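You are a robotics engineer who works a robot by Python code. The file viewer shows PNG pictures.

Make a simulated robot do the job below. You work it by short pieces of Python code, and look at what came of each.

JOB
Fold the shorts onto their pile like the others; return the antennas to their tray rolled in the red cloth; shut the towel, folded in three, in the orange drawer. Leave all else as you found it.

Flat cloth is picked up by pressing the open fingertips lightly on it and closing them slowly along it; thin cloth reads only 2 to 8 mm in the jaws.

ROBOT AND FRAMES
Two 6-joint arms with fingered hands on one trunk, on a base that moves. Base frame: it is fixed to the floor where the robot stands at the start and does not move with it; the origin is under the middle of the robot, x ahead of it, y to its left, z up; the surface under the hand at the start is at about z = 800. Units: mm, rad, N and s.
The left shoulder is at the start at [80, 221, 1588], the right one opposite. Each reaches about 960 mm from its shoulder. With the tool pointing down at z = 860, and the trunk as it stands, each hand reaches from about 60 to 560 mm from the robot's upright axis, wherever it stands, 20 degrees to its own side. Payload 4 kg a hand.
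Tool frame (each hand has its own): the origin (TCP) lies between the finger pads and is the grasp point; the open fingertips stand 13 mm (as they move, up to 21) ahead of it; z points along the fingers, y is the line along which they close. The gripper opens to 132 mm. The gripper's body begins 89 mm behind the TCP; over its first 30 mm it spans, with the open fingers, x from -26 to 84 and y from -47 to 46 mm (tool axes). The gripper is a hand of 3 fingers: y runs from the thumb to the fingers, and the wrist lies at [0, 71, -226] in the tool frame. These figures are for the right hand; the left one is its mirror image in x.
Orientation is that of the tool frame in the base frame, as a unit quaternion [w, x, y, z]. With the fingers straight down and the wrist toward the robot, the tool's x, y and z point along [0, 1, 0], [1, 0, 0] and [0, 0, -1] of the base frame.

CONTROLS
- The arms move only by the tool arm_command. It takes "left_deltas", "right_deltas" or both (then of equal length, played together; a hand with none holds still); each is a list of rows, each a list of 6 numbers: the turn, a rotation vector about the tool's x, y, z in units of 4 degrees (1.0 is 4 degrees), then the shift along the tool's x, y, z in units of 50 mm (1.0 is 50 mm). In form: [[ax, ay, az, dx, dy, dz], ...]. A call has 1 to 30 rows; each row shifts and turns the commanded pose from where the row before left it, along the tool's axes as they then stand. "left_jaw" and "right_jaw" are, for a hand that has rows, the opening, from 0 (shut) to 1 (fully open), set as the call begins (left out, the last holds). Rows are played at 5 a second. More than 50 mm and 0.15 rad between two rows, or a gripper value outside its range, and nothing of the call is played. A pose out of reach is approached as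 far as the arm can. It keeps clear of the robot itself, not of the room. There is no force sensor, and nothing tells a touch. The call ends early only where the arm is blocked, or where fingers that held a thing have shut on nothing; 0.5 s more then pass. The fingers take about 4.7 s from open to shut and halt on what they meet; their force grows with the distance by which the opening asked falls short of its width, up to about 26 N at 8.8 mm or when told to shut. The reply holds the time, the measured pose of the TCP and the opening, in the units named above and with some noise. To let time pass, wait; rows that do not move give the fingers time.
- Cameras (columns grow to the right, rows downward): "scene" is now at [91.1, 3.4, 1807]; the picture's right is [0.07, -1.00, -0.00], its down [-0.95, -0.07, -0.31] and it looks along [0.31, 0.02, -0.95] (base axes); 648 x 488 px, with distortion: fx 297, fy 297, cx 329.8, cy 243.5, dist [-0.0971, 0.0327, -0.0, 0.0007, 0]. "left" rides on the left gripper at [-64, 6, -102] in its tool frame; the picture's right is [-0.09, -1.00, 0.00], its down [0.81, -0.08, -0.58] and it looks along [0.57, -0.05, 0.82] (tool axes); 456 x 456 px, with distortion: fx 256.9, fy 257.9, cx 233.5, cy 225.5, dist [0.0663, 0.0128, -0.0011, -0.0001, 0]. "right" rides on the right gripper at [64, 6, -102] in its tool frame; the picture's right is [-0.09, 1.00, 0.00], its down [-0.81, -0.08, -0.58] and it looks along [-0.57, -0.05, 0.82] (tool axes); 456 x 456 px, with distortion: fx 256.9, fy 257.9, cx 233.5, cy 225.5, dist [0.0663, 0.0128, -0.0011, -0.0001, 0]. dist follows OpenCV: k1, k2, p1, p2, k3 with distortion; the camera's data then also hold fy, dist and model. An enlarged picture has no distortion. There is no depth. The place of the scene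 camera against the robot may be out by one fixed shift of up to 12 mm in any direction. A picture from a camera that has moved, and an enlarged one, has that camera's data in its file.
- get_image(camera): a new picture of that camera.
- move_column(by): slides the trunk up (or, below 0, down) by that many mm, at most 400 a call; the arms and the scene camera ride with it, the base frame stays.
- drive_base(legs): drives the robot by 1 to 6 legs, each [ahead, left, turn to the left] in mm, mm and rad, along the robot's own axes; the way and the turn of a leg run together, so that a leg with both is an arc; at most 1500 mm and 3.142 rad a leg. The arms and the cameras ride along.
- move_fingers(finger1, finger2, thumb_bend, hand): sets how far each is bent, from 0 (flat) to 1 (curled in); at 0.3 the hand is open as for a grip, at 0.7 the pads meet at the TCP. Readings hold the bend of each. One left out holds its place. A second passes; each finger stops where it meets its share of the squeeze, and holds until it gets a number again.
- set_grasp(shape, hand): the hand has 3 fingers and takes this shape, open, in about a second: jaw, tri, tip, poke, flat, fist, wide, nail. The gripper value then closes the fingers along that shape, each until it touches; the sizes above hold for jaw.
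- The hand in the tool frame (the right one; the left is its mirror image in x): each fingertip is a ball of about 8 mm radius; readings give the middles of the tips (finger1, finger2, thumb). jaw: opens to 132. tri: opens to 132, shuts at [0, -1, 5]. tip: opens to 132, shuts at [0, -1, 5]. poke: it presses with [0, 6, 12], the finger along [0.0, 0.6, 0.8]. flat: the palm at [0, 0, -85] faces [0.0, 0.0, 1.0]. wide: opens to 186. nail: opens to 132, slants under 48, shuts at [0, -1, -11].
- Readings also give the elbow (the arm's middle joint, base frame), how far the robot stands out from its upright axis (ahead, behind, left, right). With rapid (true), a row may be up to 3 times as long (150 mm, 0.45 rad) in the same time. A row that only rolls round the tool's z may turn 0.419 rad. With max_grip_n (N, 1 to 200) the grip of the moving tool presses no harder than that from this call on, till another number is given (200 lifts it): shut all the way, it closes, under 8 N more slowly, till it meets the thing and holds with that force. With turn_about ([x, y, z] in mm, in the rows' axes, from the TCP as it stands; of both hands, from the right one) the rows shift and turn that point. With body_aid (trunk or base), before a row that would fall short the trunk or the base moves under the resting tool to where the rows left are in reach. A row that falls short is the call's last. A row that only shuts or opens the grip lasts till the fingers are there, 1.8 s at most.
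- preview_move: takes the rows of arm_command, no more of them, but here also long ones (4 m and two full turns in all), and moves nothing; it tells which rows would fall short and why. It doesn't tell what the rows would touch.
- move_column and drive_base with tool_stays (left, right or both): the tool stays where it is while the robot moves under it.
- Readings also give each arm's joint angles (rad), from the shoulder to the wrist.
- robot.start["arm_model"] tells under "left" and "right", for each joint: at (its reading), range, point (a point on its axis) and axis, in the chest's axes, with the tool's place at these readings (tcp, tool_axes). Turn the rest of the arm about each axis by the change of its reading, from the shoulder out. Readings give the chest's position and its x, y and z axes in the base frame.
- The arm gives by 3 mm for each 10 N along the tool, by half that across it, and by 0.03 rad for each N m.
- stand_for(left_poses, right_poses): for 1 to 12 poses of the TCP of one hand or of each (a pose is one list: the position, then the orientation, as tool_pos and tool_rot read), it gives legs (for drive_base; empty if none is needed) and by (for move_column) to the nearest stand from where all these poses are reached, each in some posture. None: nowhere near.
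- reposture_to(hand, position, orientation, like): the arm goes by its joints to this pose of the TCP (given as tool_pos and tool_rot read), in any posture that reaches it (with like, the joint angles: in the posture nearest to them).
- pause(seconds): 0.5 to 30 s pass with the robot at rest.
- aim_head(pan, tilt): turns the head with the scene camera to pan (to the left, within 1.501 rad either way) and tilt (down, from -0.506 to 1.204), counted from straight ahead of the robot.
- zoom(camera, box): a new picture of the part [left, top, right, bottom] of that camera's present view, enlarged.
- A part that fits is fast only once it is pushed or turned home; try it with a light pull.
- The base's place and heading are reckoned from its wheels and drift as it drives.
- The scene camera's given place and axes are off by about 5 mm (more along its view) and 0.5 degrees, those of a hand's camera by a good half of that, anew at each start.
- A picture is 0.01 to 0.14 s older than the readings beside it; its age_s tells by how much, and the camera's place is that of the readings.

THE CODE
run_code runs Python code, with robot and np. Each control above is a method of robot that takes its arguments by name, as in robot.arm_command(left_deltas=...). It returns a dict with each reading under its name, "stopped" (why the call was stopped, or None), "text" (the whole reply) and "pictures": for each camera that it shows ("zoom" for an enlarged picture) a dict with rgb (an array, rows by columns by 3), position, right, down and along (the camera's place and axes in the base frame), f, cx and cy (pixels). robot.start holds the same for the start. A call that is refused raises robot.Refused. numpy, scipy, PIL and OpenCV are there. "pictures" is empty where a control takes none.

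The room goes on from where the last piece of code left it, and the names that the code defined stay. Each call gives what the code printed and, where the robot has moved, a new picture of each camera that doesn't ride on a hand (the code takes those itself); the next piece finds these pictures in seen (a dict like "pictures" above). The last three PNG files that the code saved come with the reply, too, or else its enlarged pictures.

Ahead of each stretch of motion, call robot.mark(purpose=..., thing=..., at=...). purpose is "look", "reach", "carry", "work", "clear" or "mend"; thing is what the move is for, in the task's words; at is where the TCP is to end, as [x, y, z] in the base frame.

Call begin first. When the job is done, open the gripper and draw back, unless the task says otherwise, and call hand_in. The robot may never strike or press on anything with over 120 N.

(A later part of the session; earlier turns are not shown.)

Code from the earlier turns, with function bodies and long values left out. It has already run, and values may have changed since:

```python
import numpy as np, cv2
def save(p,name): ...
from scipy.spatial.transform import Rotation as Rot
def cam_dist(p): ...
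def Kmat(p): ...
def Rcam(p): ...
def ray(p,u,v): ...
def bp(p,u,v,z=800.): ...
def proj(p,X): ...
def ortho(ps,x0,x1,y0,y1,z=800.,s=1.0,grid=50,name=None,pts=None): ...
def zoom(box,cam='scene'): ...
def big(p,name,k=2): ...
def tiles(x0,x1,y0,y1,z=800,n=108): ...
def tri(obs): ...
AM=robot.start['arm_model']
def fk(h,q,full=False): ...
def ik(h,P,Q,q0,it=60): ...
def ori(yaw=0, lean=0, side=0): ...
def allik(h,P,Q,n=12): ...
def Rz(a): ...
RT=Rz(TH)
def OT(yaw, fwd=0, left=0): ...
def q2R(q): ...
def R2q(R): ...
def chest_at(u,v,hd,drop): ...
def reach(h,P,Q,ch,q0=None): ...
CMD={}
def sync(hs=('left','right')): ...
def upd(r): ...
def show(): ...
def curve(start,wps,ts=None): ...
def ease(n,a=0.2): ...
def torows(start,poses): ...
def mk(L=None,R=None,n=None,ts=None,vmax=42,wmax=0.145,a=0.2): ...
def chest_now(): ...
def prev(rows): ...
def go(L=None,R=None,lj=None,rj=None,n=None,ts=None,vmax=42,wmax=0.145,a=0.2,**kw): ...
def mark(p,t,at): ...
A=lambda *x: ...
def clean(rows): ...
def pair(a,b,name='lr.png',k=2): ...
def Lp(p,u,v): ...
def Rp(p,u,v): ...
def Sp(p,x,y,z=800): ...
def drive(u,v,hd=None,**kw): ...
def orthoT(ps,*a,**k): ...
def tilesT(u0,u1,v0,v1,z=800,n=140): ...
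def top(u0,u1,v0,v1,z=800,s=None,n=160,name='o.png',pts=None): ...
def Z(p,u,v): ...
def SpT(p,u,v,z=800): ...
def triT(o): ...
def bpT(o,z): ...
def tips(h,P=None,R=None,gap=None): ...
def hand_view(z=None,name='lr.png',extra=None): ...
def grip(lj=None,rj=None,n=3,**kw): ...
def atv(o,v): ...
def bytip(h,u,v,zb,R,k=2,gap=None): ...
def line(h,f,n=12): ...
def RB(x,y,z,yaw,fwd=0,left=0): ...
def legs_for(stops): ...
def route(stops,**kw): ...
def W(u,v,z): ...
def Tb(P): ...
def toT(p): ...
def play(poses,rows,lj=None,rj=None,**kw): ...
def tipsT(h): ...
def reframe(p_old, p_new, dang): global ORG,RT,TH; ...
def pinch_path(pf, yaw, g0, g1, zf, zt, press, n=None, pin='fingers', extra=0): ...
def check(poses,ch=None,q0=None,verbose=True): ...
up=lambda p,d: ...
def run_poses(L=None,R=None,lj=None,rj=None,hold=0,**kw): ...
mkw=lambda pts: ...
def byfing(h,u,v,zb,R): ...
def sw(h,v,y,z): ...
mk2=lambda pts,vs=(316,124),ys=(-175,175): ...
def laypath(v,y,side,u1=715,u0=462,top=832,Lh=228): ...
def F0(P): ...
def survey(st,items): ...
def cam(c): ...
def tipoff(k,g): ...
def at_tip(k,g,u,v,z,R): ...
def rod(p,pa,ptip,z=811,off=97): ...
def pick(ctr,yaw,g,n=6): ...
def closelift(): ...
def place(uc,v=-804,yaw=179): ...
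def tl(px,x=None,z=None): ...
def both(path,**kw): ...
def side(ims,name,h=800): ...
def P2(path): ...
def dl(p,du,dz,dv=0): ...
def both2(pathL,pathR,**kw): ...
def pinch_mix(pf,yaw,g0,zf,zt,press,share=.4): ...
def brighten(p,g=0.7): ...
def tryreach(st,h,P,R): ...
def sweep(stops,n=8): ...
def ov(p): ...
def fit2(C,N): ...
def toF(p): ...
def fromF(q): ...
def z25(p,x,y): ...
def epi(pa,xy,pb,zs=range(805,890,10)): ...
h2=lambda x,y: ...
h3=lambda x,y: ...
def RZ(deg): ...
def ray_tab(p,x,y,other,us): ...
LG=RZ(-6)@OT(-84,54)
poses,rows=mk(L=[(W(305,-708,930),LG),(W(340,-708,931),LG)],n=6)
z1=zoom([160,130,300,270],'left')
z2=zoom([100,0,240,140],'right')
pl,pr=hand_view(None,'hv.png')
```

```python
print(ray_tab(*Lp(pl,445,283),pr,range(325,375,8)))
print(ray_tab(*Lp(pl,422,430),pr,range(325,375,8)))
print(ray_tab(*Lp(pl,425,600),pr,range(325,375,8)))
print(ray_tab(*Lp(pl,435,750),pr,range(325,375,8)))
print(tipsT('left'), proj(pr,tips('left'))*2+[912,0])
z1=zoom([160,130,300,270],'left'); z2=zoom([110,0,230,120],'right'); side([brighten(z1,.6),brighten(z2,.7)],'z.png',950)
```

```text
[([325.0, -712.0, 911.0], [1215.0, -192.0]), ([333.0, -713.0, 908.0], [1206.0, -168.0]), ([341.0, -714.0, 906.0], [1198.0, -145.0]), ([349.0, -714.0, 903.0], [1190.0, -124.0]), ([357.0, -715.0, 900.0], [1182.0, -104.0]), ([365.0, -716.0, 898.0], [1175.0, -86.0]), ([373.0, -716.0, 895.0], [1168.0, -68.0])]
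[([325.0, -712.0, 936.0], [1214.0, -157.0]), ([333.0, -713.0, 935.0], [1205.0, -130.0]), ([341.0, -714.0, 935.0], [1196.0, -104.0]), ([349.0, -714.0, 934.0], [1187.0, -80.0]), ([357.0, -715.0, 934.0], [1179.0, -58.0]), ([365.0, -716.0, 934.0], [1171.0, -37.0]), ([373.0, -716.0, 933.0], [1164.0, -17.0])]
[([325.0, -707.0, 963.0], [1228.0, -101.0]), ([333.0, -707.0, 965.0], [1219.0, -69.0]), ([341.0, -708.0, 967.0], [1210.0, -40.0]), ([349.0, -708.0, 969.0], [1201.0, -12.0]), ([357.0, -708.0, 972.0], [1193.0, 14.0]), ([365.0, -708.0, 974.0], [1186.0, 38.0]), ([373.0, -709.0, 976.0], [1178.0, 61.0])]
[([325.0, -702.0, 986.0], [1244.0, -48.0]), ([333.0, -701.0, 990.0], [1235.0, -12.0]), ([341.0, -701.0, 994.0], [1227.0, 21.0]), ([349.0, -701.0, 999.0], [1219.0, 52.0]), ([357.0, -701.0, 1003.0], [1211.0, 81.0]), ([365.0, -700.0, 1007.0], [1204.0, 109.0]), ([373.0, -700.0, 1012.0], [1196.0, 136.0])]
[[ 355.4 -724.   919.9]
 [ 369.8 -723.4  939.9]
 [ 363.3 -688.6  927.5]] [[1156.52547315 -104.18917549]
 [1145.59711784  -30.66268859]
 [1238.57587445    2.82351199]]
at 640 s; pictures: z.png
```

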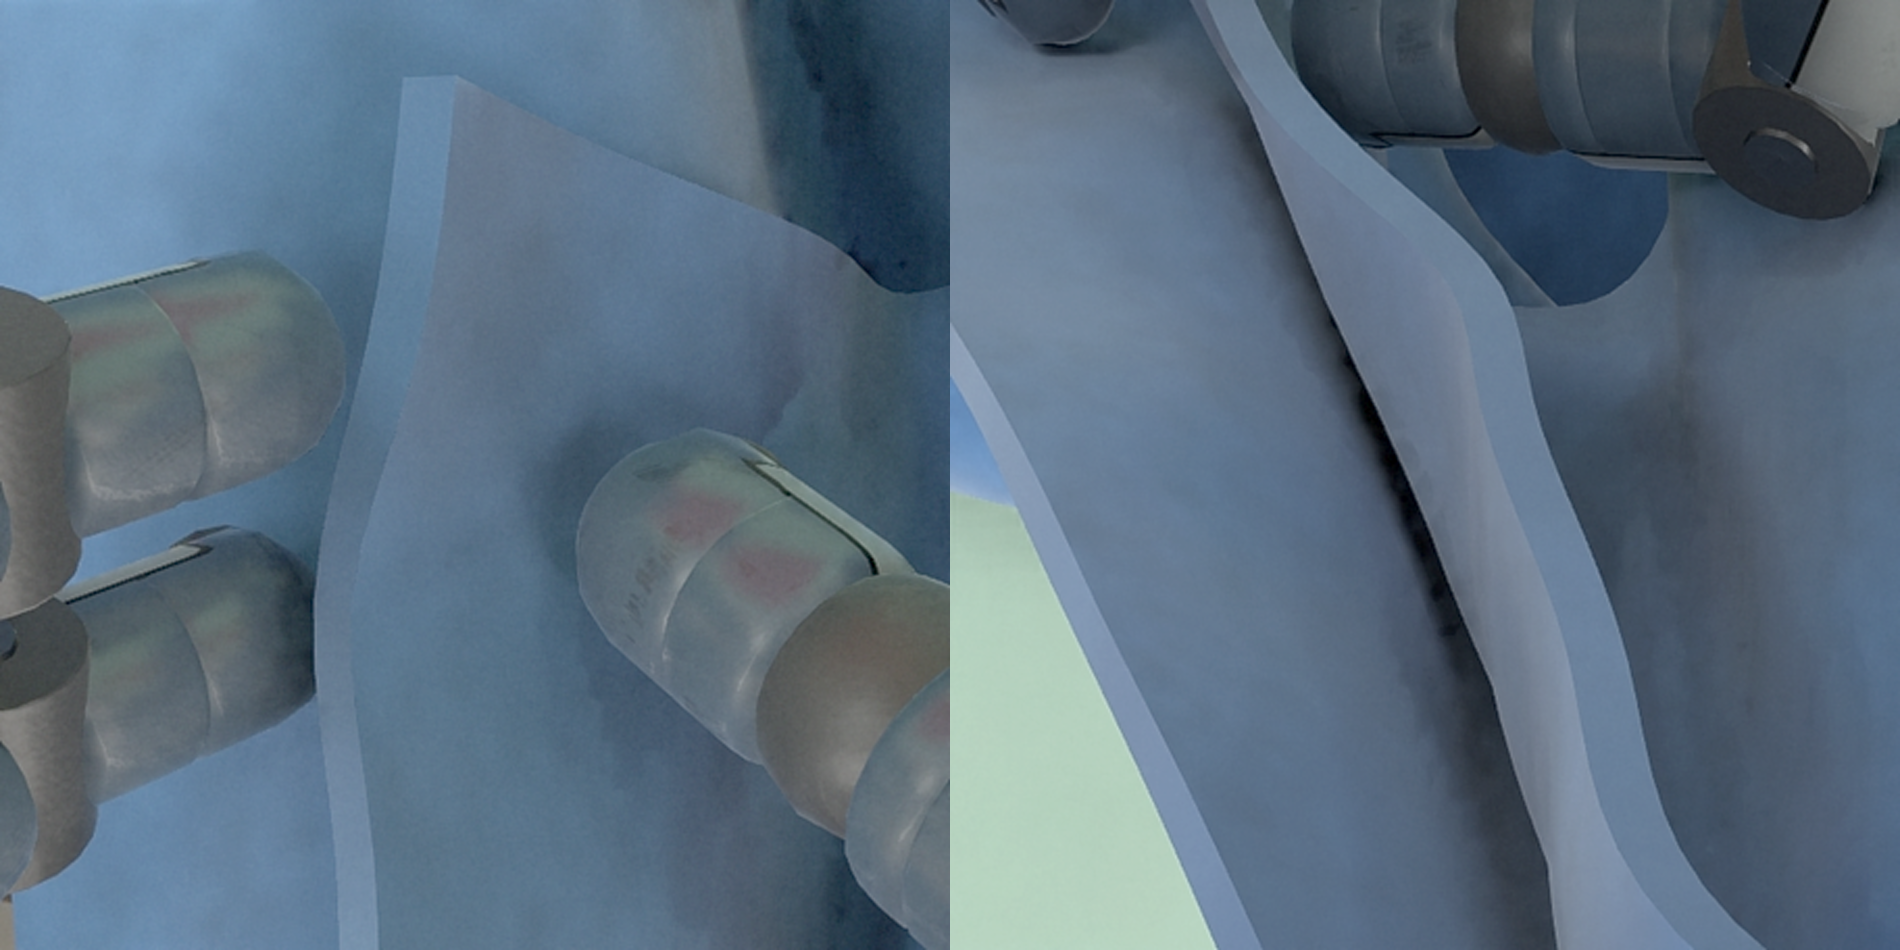

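```python
PT=tips('left')[2].copy()
def about_thumb(R,g,PT=PT): return (PT-R@A(0,-g/2-9,4),R)
for drop in (170,90,20):
    ch=chest_at(-342,-699,0,drop)
    for az,yaw,lean in((10,-84,54),(25,-84,54),(25,-90,65),(35,-90,70),(10,-65,54)):
        p=about_thumb(RZ(az)@OT(yaw,lean),24); print(drop,az,yaw,lean,end=' ')
        import io,contextlib
        f=io.StringIO()
        with contextlib.redirect_stdout(f): check({'left':[CMD['left'],p],'right':[CMD['right']]*2},ch=ch)
        L_=f.getvalue().splitlines(); print(L_[0][8:20],L_[0][L_[0].index('end'):],L_[1][9:21],L_[2])
```

```text
170 10 -84 54  maxerr 0.0  end [-0.62  0.54  0.    1.01 -1.04 -1.61 -0.32]  maxerr 0.0  arm-arm 129
170 25 -84 54  maxerr 0.0  end [-0.64  0.78  0.    0.58 -0.97 -1.74 -0.02]  maxerr 0.0  arm-arm 87
170 25 -90 65  maxerr 0.8  end [-0.68  0.89  0.    0.21 -1.14 -1.67  0.24]  maxerr 0.0  arm-arm 65
170 35 -90 70  maxerr 37.2 end [-0.68  0.71  0.    0.6  -1.16 -1.86  0.16]  maxerr 0.0  arm-arm 97
170 10 -65 54  maxerr 0.0  end [-0.59  0.55  0.    1.06 -0.84 -1.67 -0.12]  maxerr 0.0  arm-arm 127
90 10 -84 54  maxerr 0.1  end [-0.62  0.65  0.    0.57 -1.05 -1.45 -0.04]  maxerr 0.1  arm-arm 119
90 25 -84 54  maxerr 37.9 end [-0.64  0.88  0.    0.17 -0.94 -1.56  0.23]  maxerr 0.1  arm-arm 64
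90 25 -90 65  maxerr 48.9 end [-0.68  0.7   0.    0.43 -1.12 -1.67  0.22]  maxerr 0.1  arm-arm 101
90 35 -90 70  maxerr 93.1 end [-0.69  0.71  0.    0.43 -1.06 -1.86  0.35]  maxerr 0.1  arm-arm 95
90 10 -65 54  maxerr 0.0  end [-0.59  0.63  0.    0.69 -0.84 -1.47  0.1 ]  maxerr 0.1  arm-arm 120
20 10 -84 54  maxerr 33.1 end [-0.62  0.64  0.    0.43 -1.05 -1.36  0.08]  maxerr 0.0  arm-arm 114
20 25 -84 54  maxerr 72.4 end [-0.63  0.68  0.    0.43 -0.9  -1.59  0.18]  maxerr 0.0  arm-arm 93
20 25 -90 65  maxerr 91.8 end [-0.67  0.63  0.    0.43 -1.09 -1.63  0.28]  maxerr 0.0  arm-arm 106
20 35 -90 70  maxerr 136. end [-0.69  0.64  0.    0.43 -1.02 -1.82  0.41]  maxerr 0.0  arm-arm 99
20 10 -65 54  maxerr 23.8 end [-0.59  0.67  0.    0.43 -0.84 -1.32  0.24]  maxerr 0.0  arm-arm 106
at 640 s; pictures: none, as the robot has not moved
```

```python
LG2=RZ(10)@OT(-66,52)
p1=about_thumb(LG2,24,PT+RT@A(0,0,-3))
poses,rows=mk(L=[p1],n=6); check({'left':poses['left'],'right':[CMD['right']]*6}); play(poses,rows,lj=24)
pl,pr=hand_view(None,'hv0.png'); print(tipsT('left'))
```

```text
left n 6 maxerr 0.0 bad [] margins [1.28 1.55 0.99 1.86 0.33 2.48] step 0.08 min|j6| 1.41 joint-table 271 end [-0.58  0.58  0.    1.02 -0.83 -1.67 -0.15]
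right n 6 maxerr 0.0 bad [] margins [1.4  1.55 0.8  2.34 0.29 1.1 ] step 0.00 min|j6| 1.72 joint-table 334 end [-0.46  0.61  0.    1.77 -0.52 -1.72 -1.9 ]
arm-arm 125
left at [ 367.4 -707.9  934.9] err [-1.2 -0.8  1.2] rot 0.004 gap 19.6
[[ 372.4 -727.2  928.7]
 [ 384.3 -715.3  946.8]
 [ 363.  -691.4  927.1]]
at 642 s; pictures: scene, hv0.png
```

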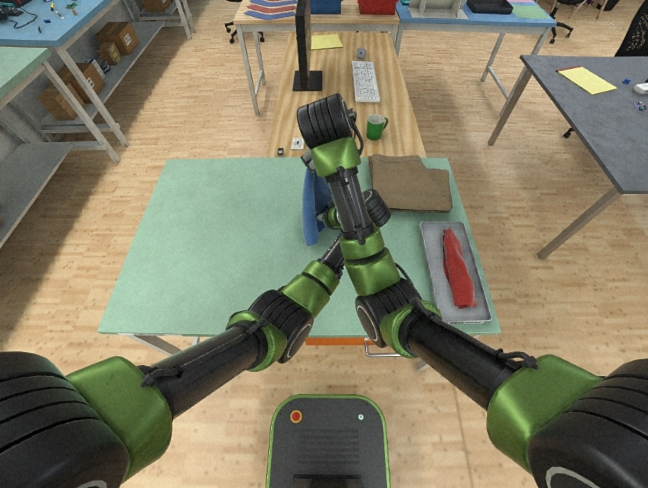

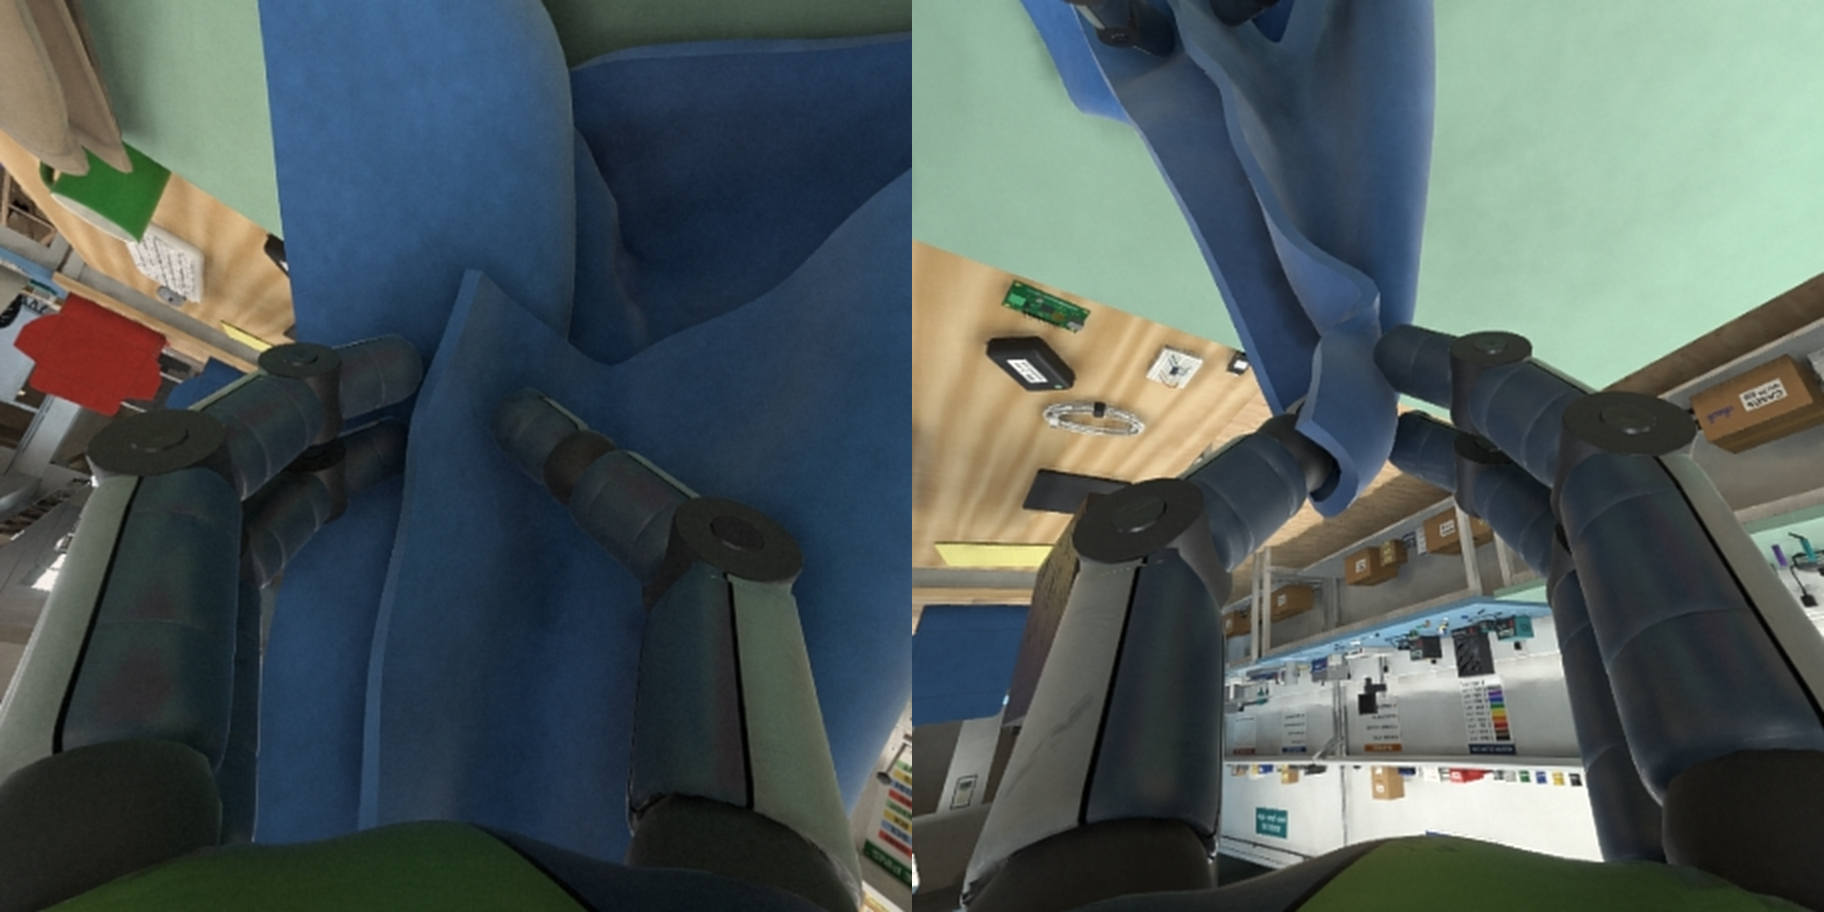

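```python
P0=CMD['left'][0]; yv=LG2[:,1]
run_poses(L=[(P0-yv*d,LG2) for d in (2,4.5,7,9.5,11)],lj=0); grip(lj=0,n=1); show()
pl,pr=hand_view(None,'hv.png')
z1=zoom([160,130,300,270],'left'); z2=zoom([70,0,230,160],'right'); side([brighten(z1,.6),brighten(z2,.7)],'z.png',950)
```

```text
left at [ 363.4 -698.3  930.9] err [-0.8 -0.6  0.7] rot 0.004 gap 10.6
left T [ 363.4 -698.7  931. ] y [ 0.41 -0.85  0.32] z [ 0.78  0.14 -0.62] gap 10.1 q [-0.58  0.54  0.    1.08 -0.83 -1.69 -0.16] tips [[-12.3, 6.9, 3.7], [12.1, 8.0, 2.3], [0.4, -5.4, 0.4]]
right T [ 316.7 -666.8 1153.5] y [-0.66  0.75  0.04] z [ 0.34  0.35 -0.87] gap 0.0 q [-0.47  0.61  0.    1.78 -0.53 -1.72 -1.9 ] tips [[12.4, 4.6, 5.8], [-12.1, 5.4, 4.8], [-0.4, -9.5, 4.5]]
base T [-342. -699.] hd -0.2 chest z 1417.0 t 644.2 stopped None
at 644 s; pictures: scene, hv.png, z.png
```

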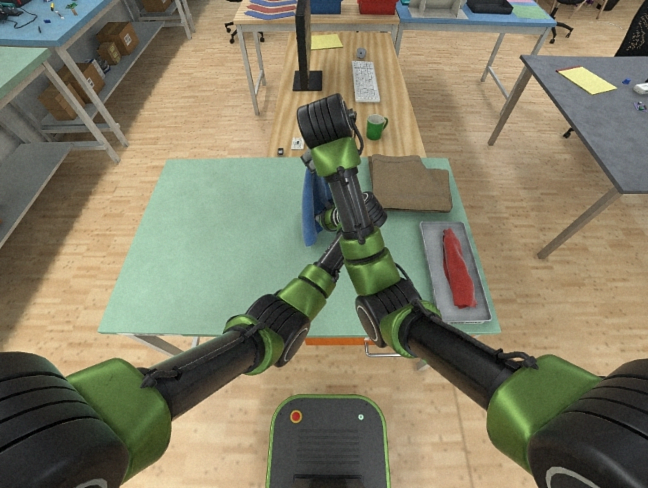

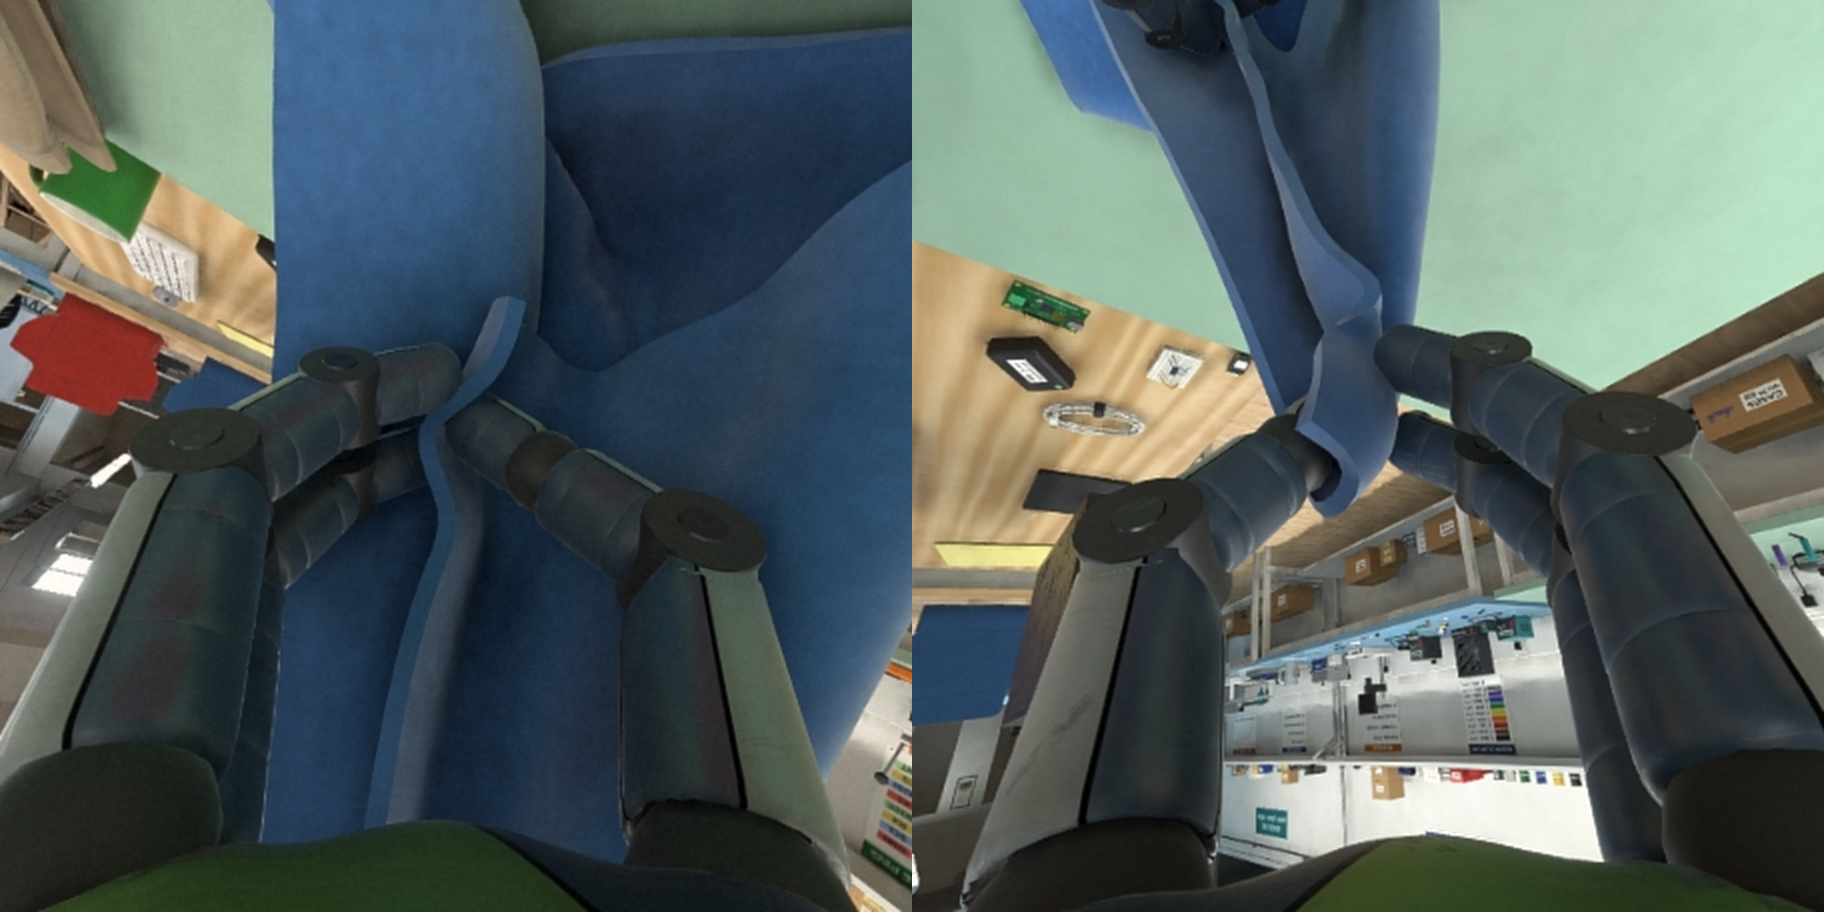

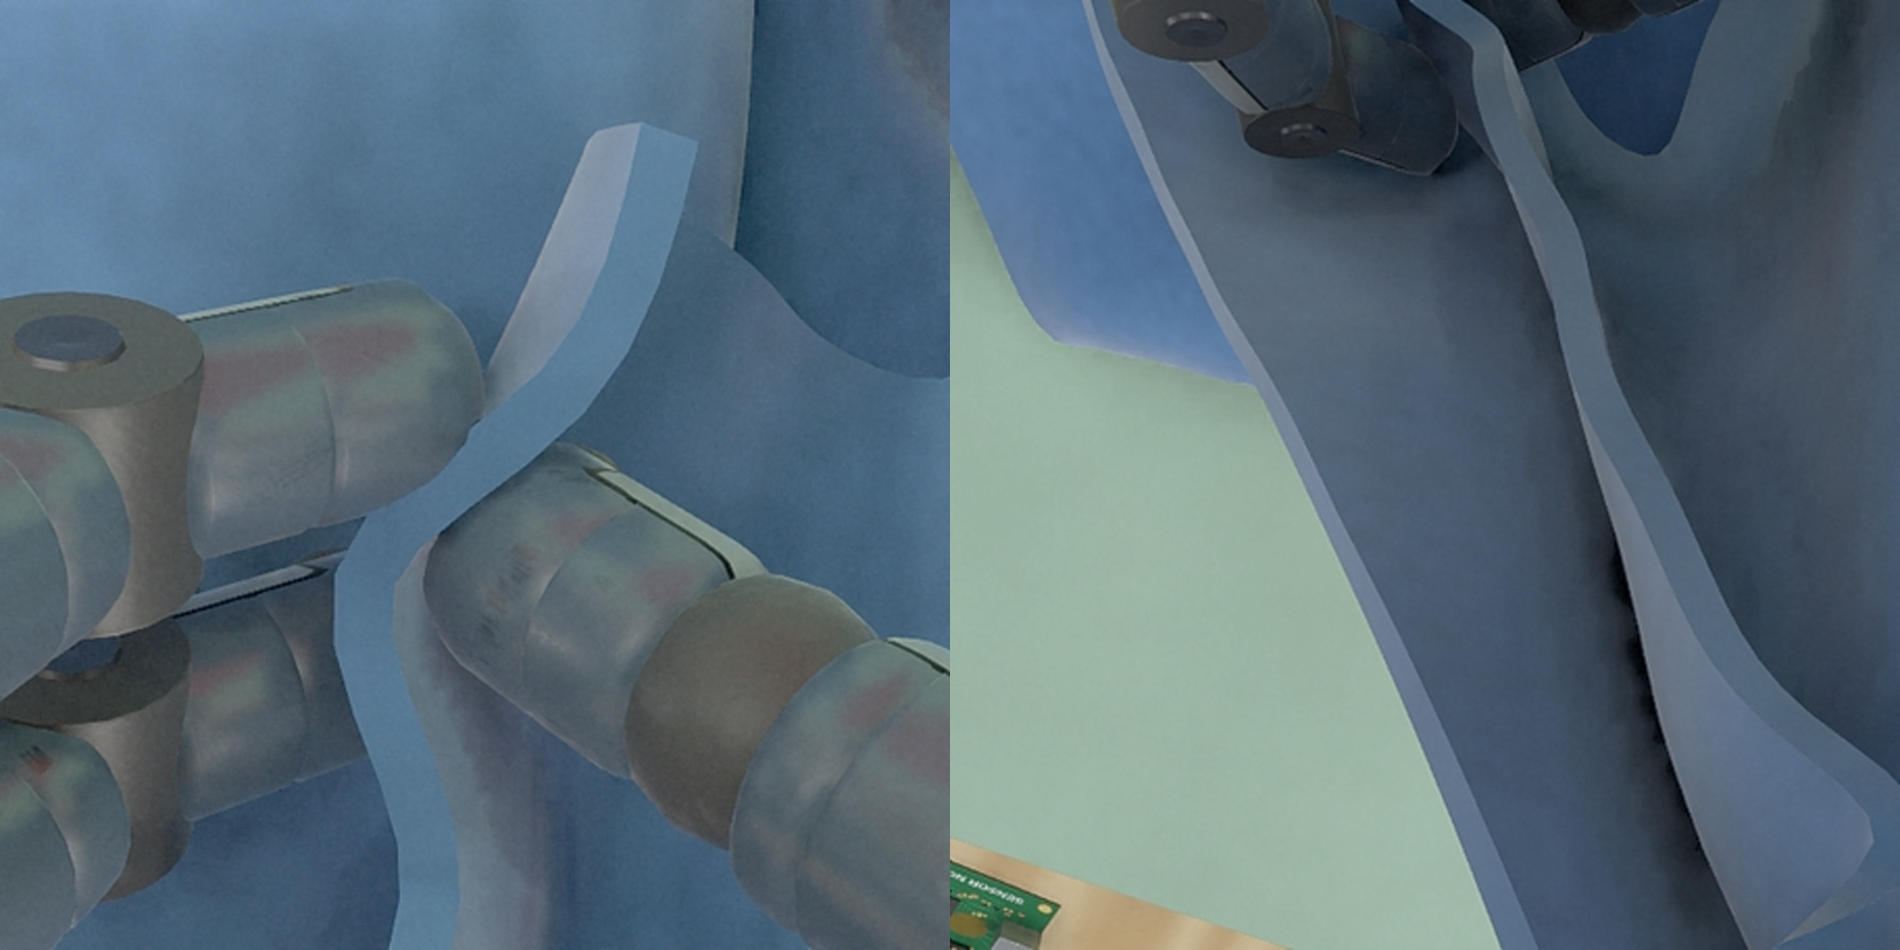

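```python
def dirv(*a): a=np.array(a,float); return a/np.linalg.norm(a)
def plan_spread(Rend,Rmid,Lend,Lmid,u=235,z=1135,D=238):
    m1=A(305,-690,1080); d1=dirv(-.12,.55,-.83)*228/2
    m2=A(265,-692,1115); d2=dirv(-.05,.92,-.39)*232/2
    m3=A(u,-690,z); d3=A(0,D/2,0)
    L=[(W(*(m1+d1)),Lmid[0]),(W(*(m2+d2)),Lmid[1]),(W(*(m3+d3)),Lend)]
    R=[(W(*(m1-d1)),Rmid[0]),(W(*(m2-d2)),Rmid[1]),(W(*(m3-d3)),Rend)]
    return mk(L=L,R=R,ts=[.36,.7,1],vmax=30)
for yaw,fwd,left in((60,15,55),(30,15,60),(10,20,65)):
    print(yaw,fwd,left)
    poses,rows=plan_spread(OT(yaw,fwd,left),(OT(135-(135-yaw)*.25,18,38),OT(135-(135-yaw)*.65,fwd,left-5)),OT(-165,25),(OT(-100,42),OT(-138,32)))
    check(poses); print('dist',np.round([np.linalg.norm(a[0]-b[0]) for a,b in zip(poses['left'],poses['right'])]))
```

```text
60 15 55
left n 17 maxerr 0.0 bad [] margins [1.3  1.3  0.29 1.86 0.32 0.28] step 0.19 min|j6| 1.36 joint-table 294 end [-0.31  0.23  0.    2.27 -0.46 -1.44 -2.72]
right n 17 maxerr 183.7 bad [7, 8, 9, 10, 11, 12] margins [1.42 1.54 0.63 2.26 0.   1.11] step 0.12 min|j6| 1.73 joint-table 308 end [ 0.11  0.49  0.    1.93  0.6  -2.01 -0.67]
arm-arm 137
dist [227. 224. 221. 222. 225. 227. 228. 229. 230. 231. 232. 232. 232. 234.
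 236. 237. 238.]
30 15 60
left n 21 maxerr 0.1 bad [] margins [1.3  1.3  0.29 1.86 0.32 0.28] step 0.15 min|j6| 1.36 joint-table 293 end [-0.31  0.23  0.    2.27 -0.46 -1.44 -2.72]
right n 21 maxerr 200.1 bad [7, 8, 9, 10, 11, 12] margins [1.42 1.52 0.73 1.75 0.   1.11] step 0.16 min|j6| 1.73 joint-table 311 end [ 0.2   0.5   0.    1.77  1.11 -2.01 -0.01]
arm-arm 136
dist [228. 225. 222. 221. 222. 224. 226. 228. 229. 229. 230. 231. 232. 232.
 232. 232. 233. 235. 236. 237. 238.]
10 20 65
left n 26 maxerr 0.1 bad [] margins [1.3  1.3  0.29 1.86 0.32 0.28] step 0.12 min|j6| 1.36 joint-table 293 end [-0.31  0.23  0.    2.27 -0.46 -1.44 -2.72]
right n 26 maxerr 158.7 bad [8, 9, 10, 11, 12, 13] margins [1.41 1.51 0.74 1.48 0.   1.11] step 0.16 min|j6| 1.73 joint-table 302 end [ 0.22  0.43  0.    1.73  1.38 -2.01  0.37]
arm-arm 135
dist [228. 226. 224. 222. 221. 222. 223. 225. 227. 228. 229. 229. 229. 230.
 231. 232. 232. 232. 232. 232. 233. 235. 236. 237. 238. 238.]
at 644 s; pictures: none, as the robot has not moved
```

```python
rg=np.array(AM['right']['range'])
def search(st,P,d,top=4):
    ch=chest_at(*st); d=dirv(*d); I=np.array([-d,np.cross([0,1,0],-d),[0,1,0]]).T; out=[]
    for yaw in range(-30,181,15):
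        for fwd in (0,15,30,45,60):
            for left in (0,20,40,60):
                R=OT(yaw,fwd,left); ang=np.degrees(Rot.from_matrix(I.T@RT.T@R).magnitude())
                out.append((ang,yaw,fwd,left))
    res=[]
    for ang,yaw,fwd,left in sorted(out):
        q,e=reach('right',W(*P),OT(yaw,fwd,left),ch,A(-.2,.3,0,1.7,0,-1.5,-np.radians(yaw)))
        mg=np.delete(np.minimum(q-rg[:,0],rg[:,1]-q),2).min()
        if e<1 and mg>.08: res.append((round(ang),yaw,fwd,left,q.round(1).tolist()))
        if len(res)>=top: break
    print(st,P,d.round(1)); [print('   ',r) for r in res]
import time; t0=time.time()
search((-342,-699,0,170),(235,-810,1135),(0,0,-1))
search((-342,-699,0,170),(235,-810,1050),(0,0,-1))
search((-342,-699,0,100),(400,-810,930),(-1,0,-1))
search((-342,-699,0,100),(250,-810,840),(1,0,0))
print(time.time()-t0)
```

```text
(-342, -699, 0, 170) (235, -810, 1135) [ 0.  0. -1.]
    (52, -15, 45, 60, [0.2, 0.1, 0.0, 2.1, 1.3, -1.8, 0.7])
    (55, -30, 45, 60, [0.2, 0.1, 0.0, 2.0, 1.4, -1.7, 0.9])
    (63, -30, 45, 40, [0.1, 0.2, 0.0, 2.2, 1.1, -1.9, 1.0])
    (64, -15, 60, 60, [0.1, -0.0, 0.0, 2.2, 1.2, -1.6, 0.7])
(-342, -699, 0, 170) (235, -810, 1050) [ 0.  0. -1.]
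    (52, -15, 45, 60, [0.2, 0.1, 0.0, 1.9, 1.3, -1.8, 0.5])
    (54, 0, 45, 60, [0.2, 0.1, 0.0, 1.9, 1.1, -1.8, 0.3])
    (55, -30, 45, 60, [0.2, 0.0, 0.0, 1.9, 1.4, -1.7, 0.7])
    (59, 15, 45, 60, [0.2, 0.1, 0.0, 2.0, 0.9, -1.9, 0.1])
(-342, -699, 0, 100) (400, -810, 930) [-0.7  0.  -0.7]
    (71, -30, 60, 60, [0.1, 0.5, 0.0, 0.6, 1.6, -1.2, -0.3])
    (72, -30, 45, 40, [0.1, 0.5, 0.0, 0.8, 1.1, -1.4, 0.1])
    (76, 0, 45, 60, [0.1, 0.7, 0.0, 0.5, 1.1, -1.4, -0.5])
    (78, -15, 60, 60, [0.1, 0.5, 0.0, 0.7, 1.4, -1.2, -0.3])
(-342, -699, 0, 100) (250, -810, 840) [1. 0. 0.]
    (30, 90, 0, 60, [0.1, 0.5, 0.0, 0.7, 0.4, -1.3, -1.8])
    (33, 90, 15, 60, [0.1, 0.3, 0.0, 1.1, 0.4, -1.2, -1.6])
    (33, 75, 0, 60, [0.1, 0.6, 0.0, 0.5, 0.4, -1.3, -1.6])
    (33, 105, 0, 60, [0.1, 0.4, 0.0, 0.8, 0.4, -1.1, -2.0])
3.5846059322357178
at 644 s; pictures: none, as the robot has not moved
```

```python
for mids,end in (((OT(115,38,32),OT(72,54,48)),OT(20,52,58)),((OT(112,44,35),OT(70,60,52)),OT(15,55,60))):
    poses,rows=plan_spread(end,mids,OT(-165,25),(OT(-100,42),OT(-138,32)),u=255,z=1120,D=240)
    check(poses)
    f=lambda P:Tb(P).round(0)
    print(RT.T@end[:,2],f(poses['right'][-1][0]))
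```

```text
left n 29 maxerr 0.1 bad [] margins [1.3  1.3  0.37 1.86 0.32 0.3 ] step 0.11 min|j6| 1.34 joint-table 293 end [-0.3   0.23  0.    2.2  -0.44 -1.38 -2.71]
right n 29 maxerr 4.7 bad [21, 22] margins [1.41 1.31 0.33 2.02 0.   1.11] step 0.12 min|j6| 1.72 joint-table 295 end [ 0.1   0.16  0.    2.11  0.84 -1.89  0.21]
arm-arm 135
[ 0.78801075  0.52211054 -0.32625088] [ 255. -810. 1120.]
left n 30 maxerr 0.1 bad [] margins [1.3  1.3  0.37 1.86 0.32 0.3 ] step 0.11 min|j6| 1.34 joint-table 293 end [-0.3   0.23  0.    2.2  -0.44 -1.38 -2.71]
right n 30 maxerr 0.1 bad [] margins [1.41 1.27 0.3  1.96 0.09 1.12] step 0.13 min|j6| 1.72 joint-table 295 end [ 0.11  0.11  0.    2.12  0.9  -1.8   0.28]
arm-arm 135
[ 0.81915204  0.49673176 -0.28678822] [ 255. -810. 1120.]
at 644 s; pictures: none, as the robot has not moved
```

```python
mark('work','towel: spread it between the hands',W(255,-690,1120))
play(poses,rows,lj=0,rj=0); show()
pl,pr=hand_view(None,'hv.png')
s=cam('scene'); c=proj(s,np.array([W(290,-690,1000)]))[0]
z1=zoom([c[0]-130,c[1]-95,c[0]+130,c[1]+100]); big(z1,'z.png',2)
```

```text
left at [ 254.4 -571.1 1121. ] err [-0.6 -1.1  1. ] rot 0.004 gap 7.3
right at [ 253.5 -810.2 1121.2] err [-1.5 -0.2  1.2] rot 0.002 gap 0.0
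left T [ 254.4 -571.1 1121. ] y [-0.87 -0.26 -0.41] z [ 0.42  0.   -0.91] gap 7.3 q [-0.3   0.23  0.    2.21 -0.45 -1.38 -2.71] tips [[-12.2, 5.5, 3.0], [11.7, 8.3, 3.7], [-0.2, -4.9, 0.5]]
right T [ 253.5 -810.2 1121.2] y [ 0.56 -0.56  0.62] z [ 0.82  0.5  -0.29] gap 0.0 q [ 0.11  0.11  0.    2.13  0.91 -1.81  0.29] tips [[12.3, 3.2, 5.1], [-12.4, 3.8, 5.8], [-0.1, -9.2, 4.1]]
base T [-342. -699.] hd -0.2 chest z 1417.0 t 650.7 stopped None
at 651 s; pictures: scene, hv.png, z.png
```

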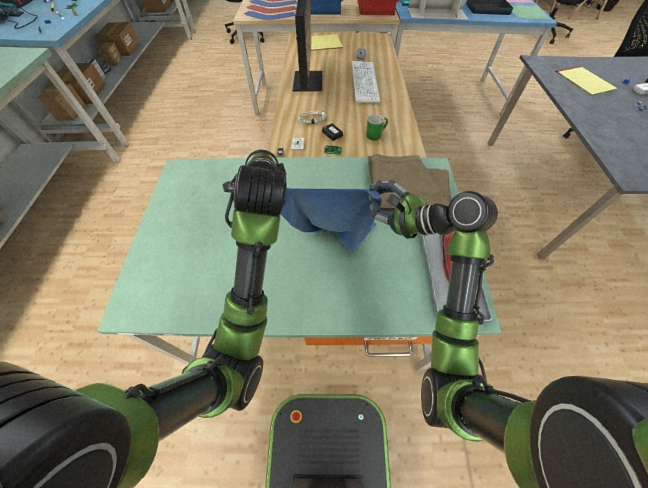

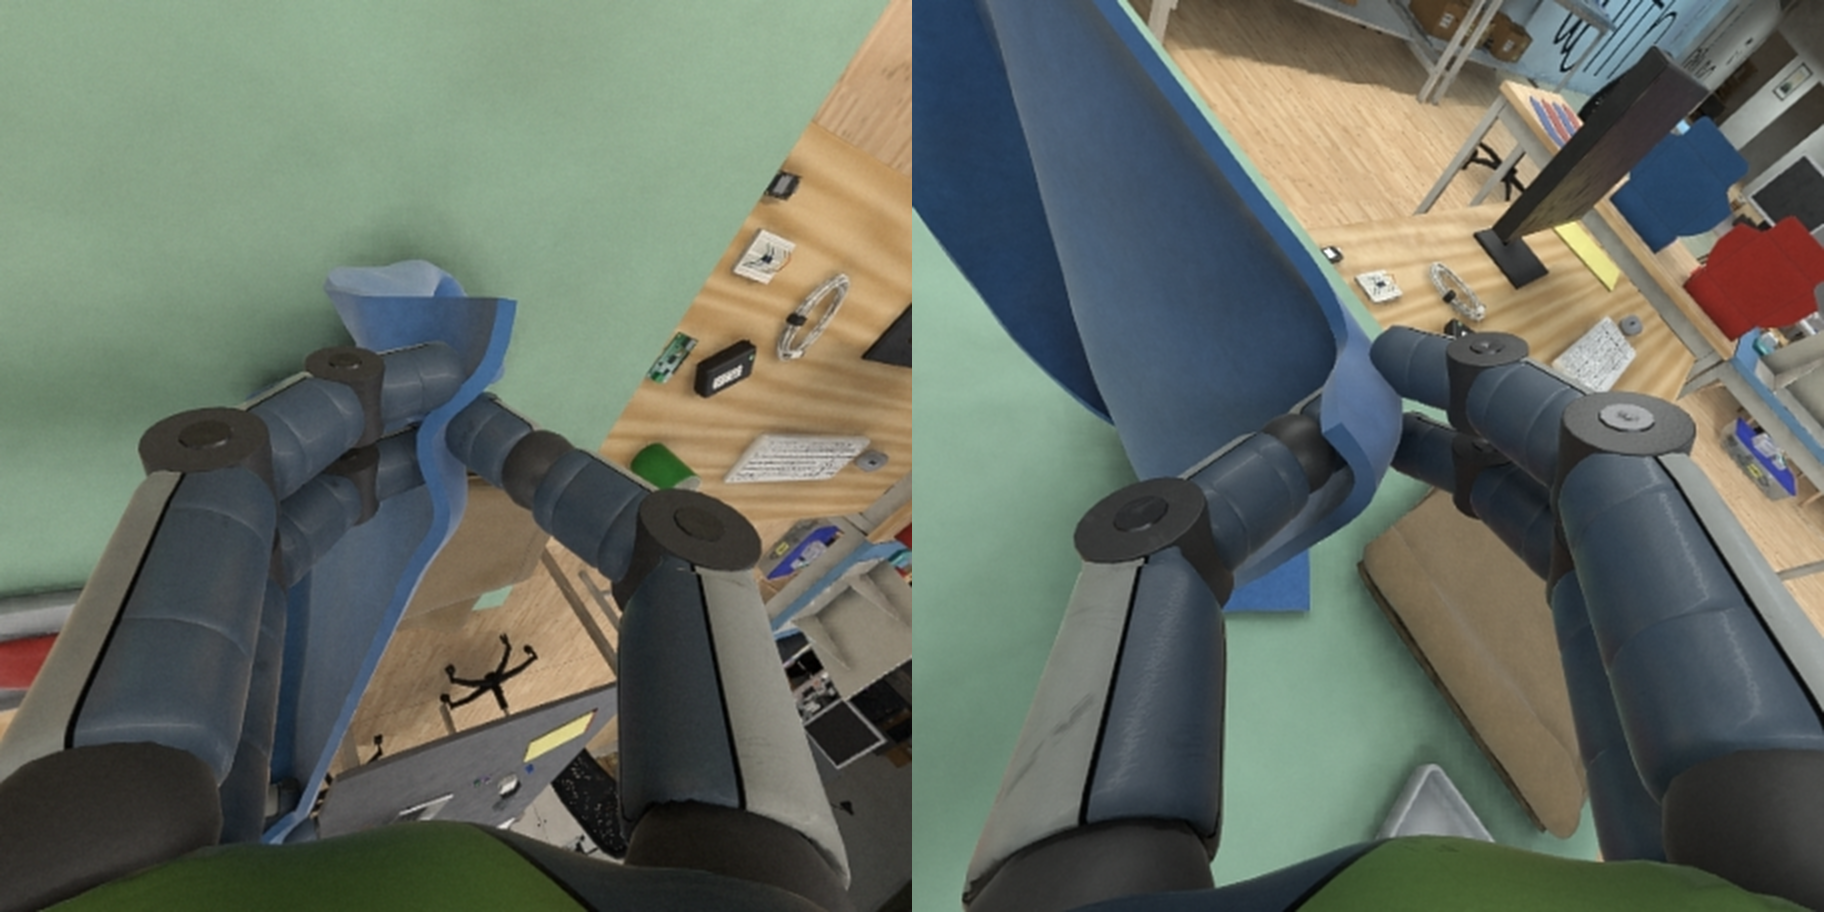

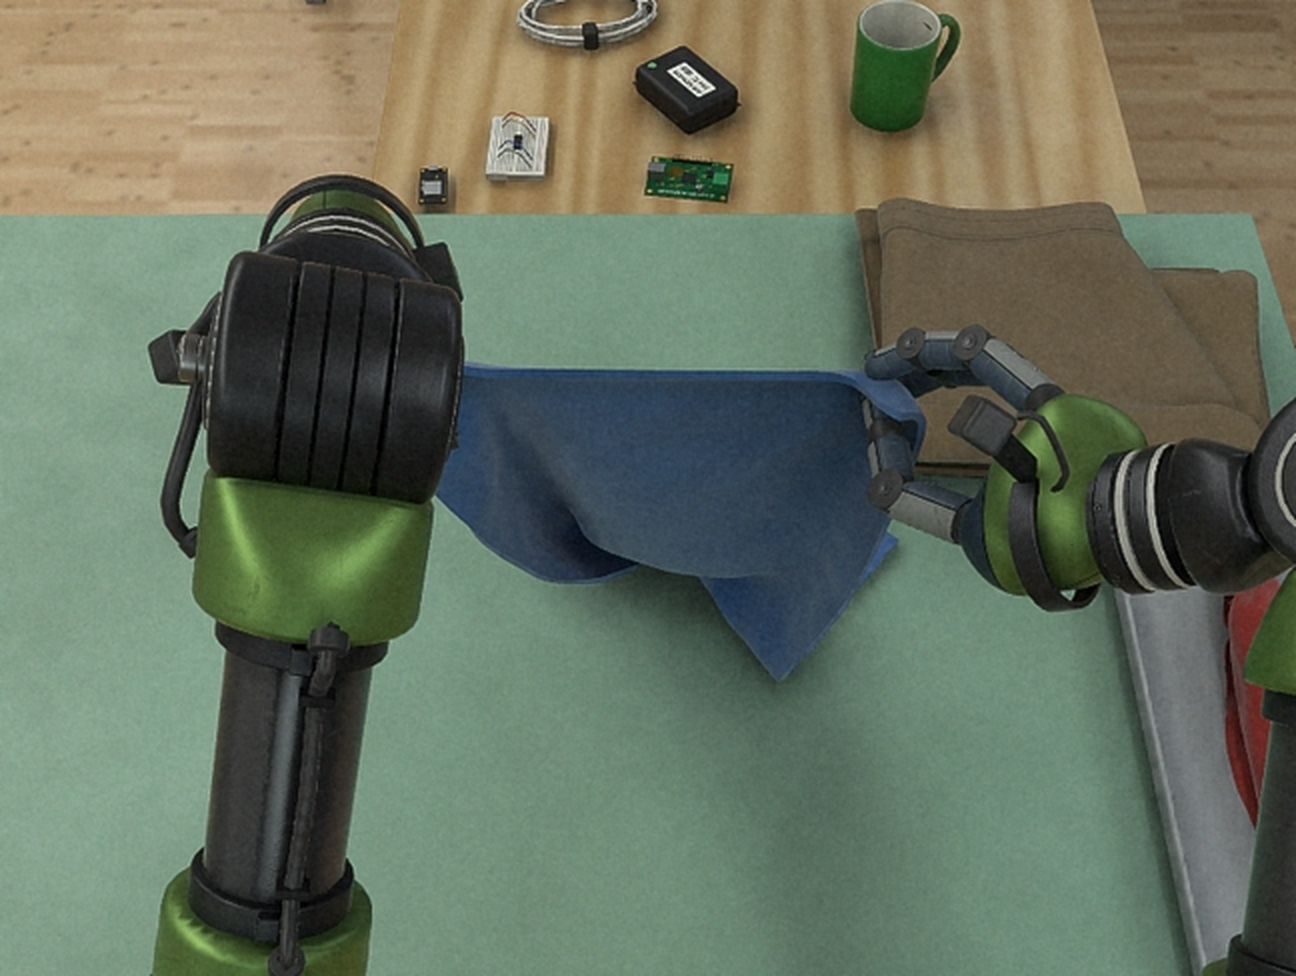

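```python
mark('work','towel: lift it clear so it hangs straight',W(255,-690,1310))
r=upd(robot.move_column(by=190)); sync(); print(r['text'][:300]); upd(robot.pause(seconds=0.8)); show()
pl,pr=hand_view(None,'hv.png')
s=cam('scene'); c=proj(s,np.array([W(260,-690,1100)]))[0]
z1=zoom([c[0]-110,c[1]-80,c[0]+110,c[1]+85]); big(z1,'z.png',2)
```

```text
time_s: 653.6
left_tool_pos: [695.7, 151.3, 1290.5]
left_tool_rot: [-0.109, 0.692, -0.688, 0.187]
left_finger_gap: 7.3
left_shape: jaw
left_bend: [0.71, 0.7, 0.8]
left_fingertips: [[-12.2, 5.5, 3.0], [11.7, 8.3, 3.7], [-0.2, -4.9, 0.5]]
left_joint angles: [-0.297, 0.229, 0.0, 2.213, -0.442, -1.382, 
left T [ 254.2 -570.9 1291. ] y [-0.88 -0.26 -0.41] z [ 0.42 -0.   -0.91] gap 7.3 q [-0.3   0.23  0.    2.21 -0.44 -1.38 -2.71] tips [[-12.2, 5.5, 3.0], [11.7, 8.3, 3.7], [-0.2, -4.9, 0.5]]
right T [ 253.5 -810.1 1291. ] y [ 0.56 -0.56  0.62] z [ 0.82  0.5  -0.29] gap 0.0 q [ 0.11  0.11  0.    2.13  0.91 -1.81  0.29] tips [[12.3, 3.2, 5.1], [-12.4, 3.8, 5.8], [-0.1, -9.2, 4.1]]
base T [-342. -699.] hd -0.2 chest z 1586.9 t 654.7 stopped None
at 658 s; pictures: scene, hv.png, z.png
```

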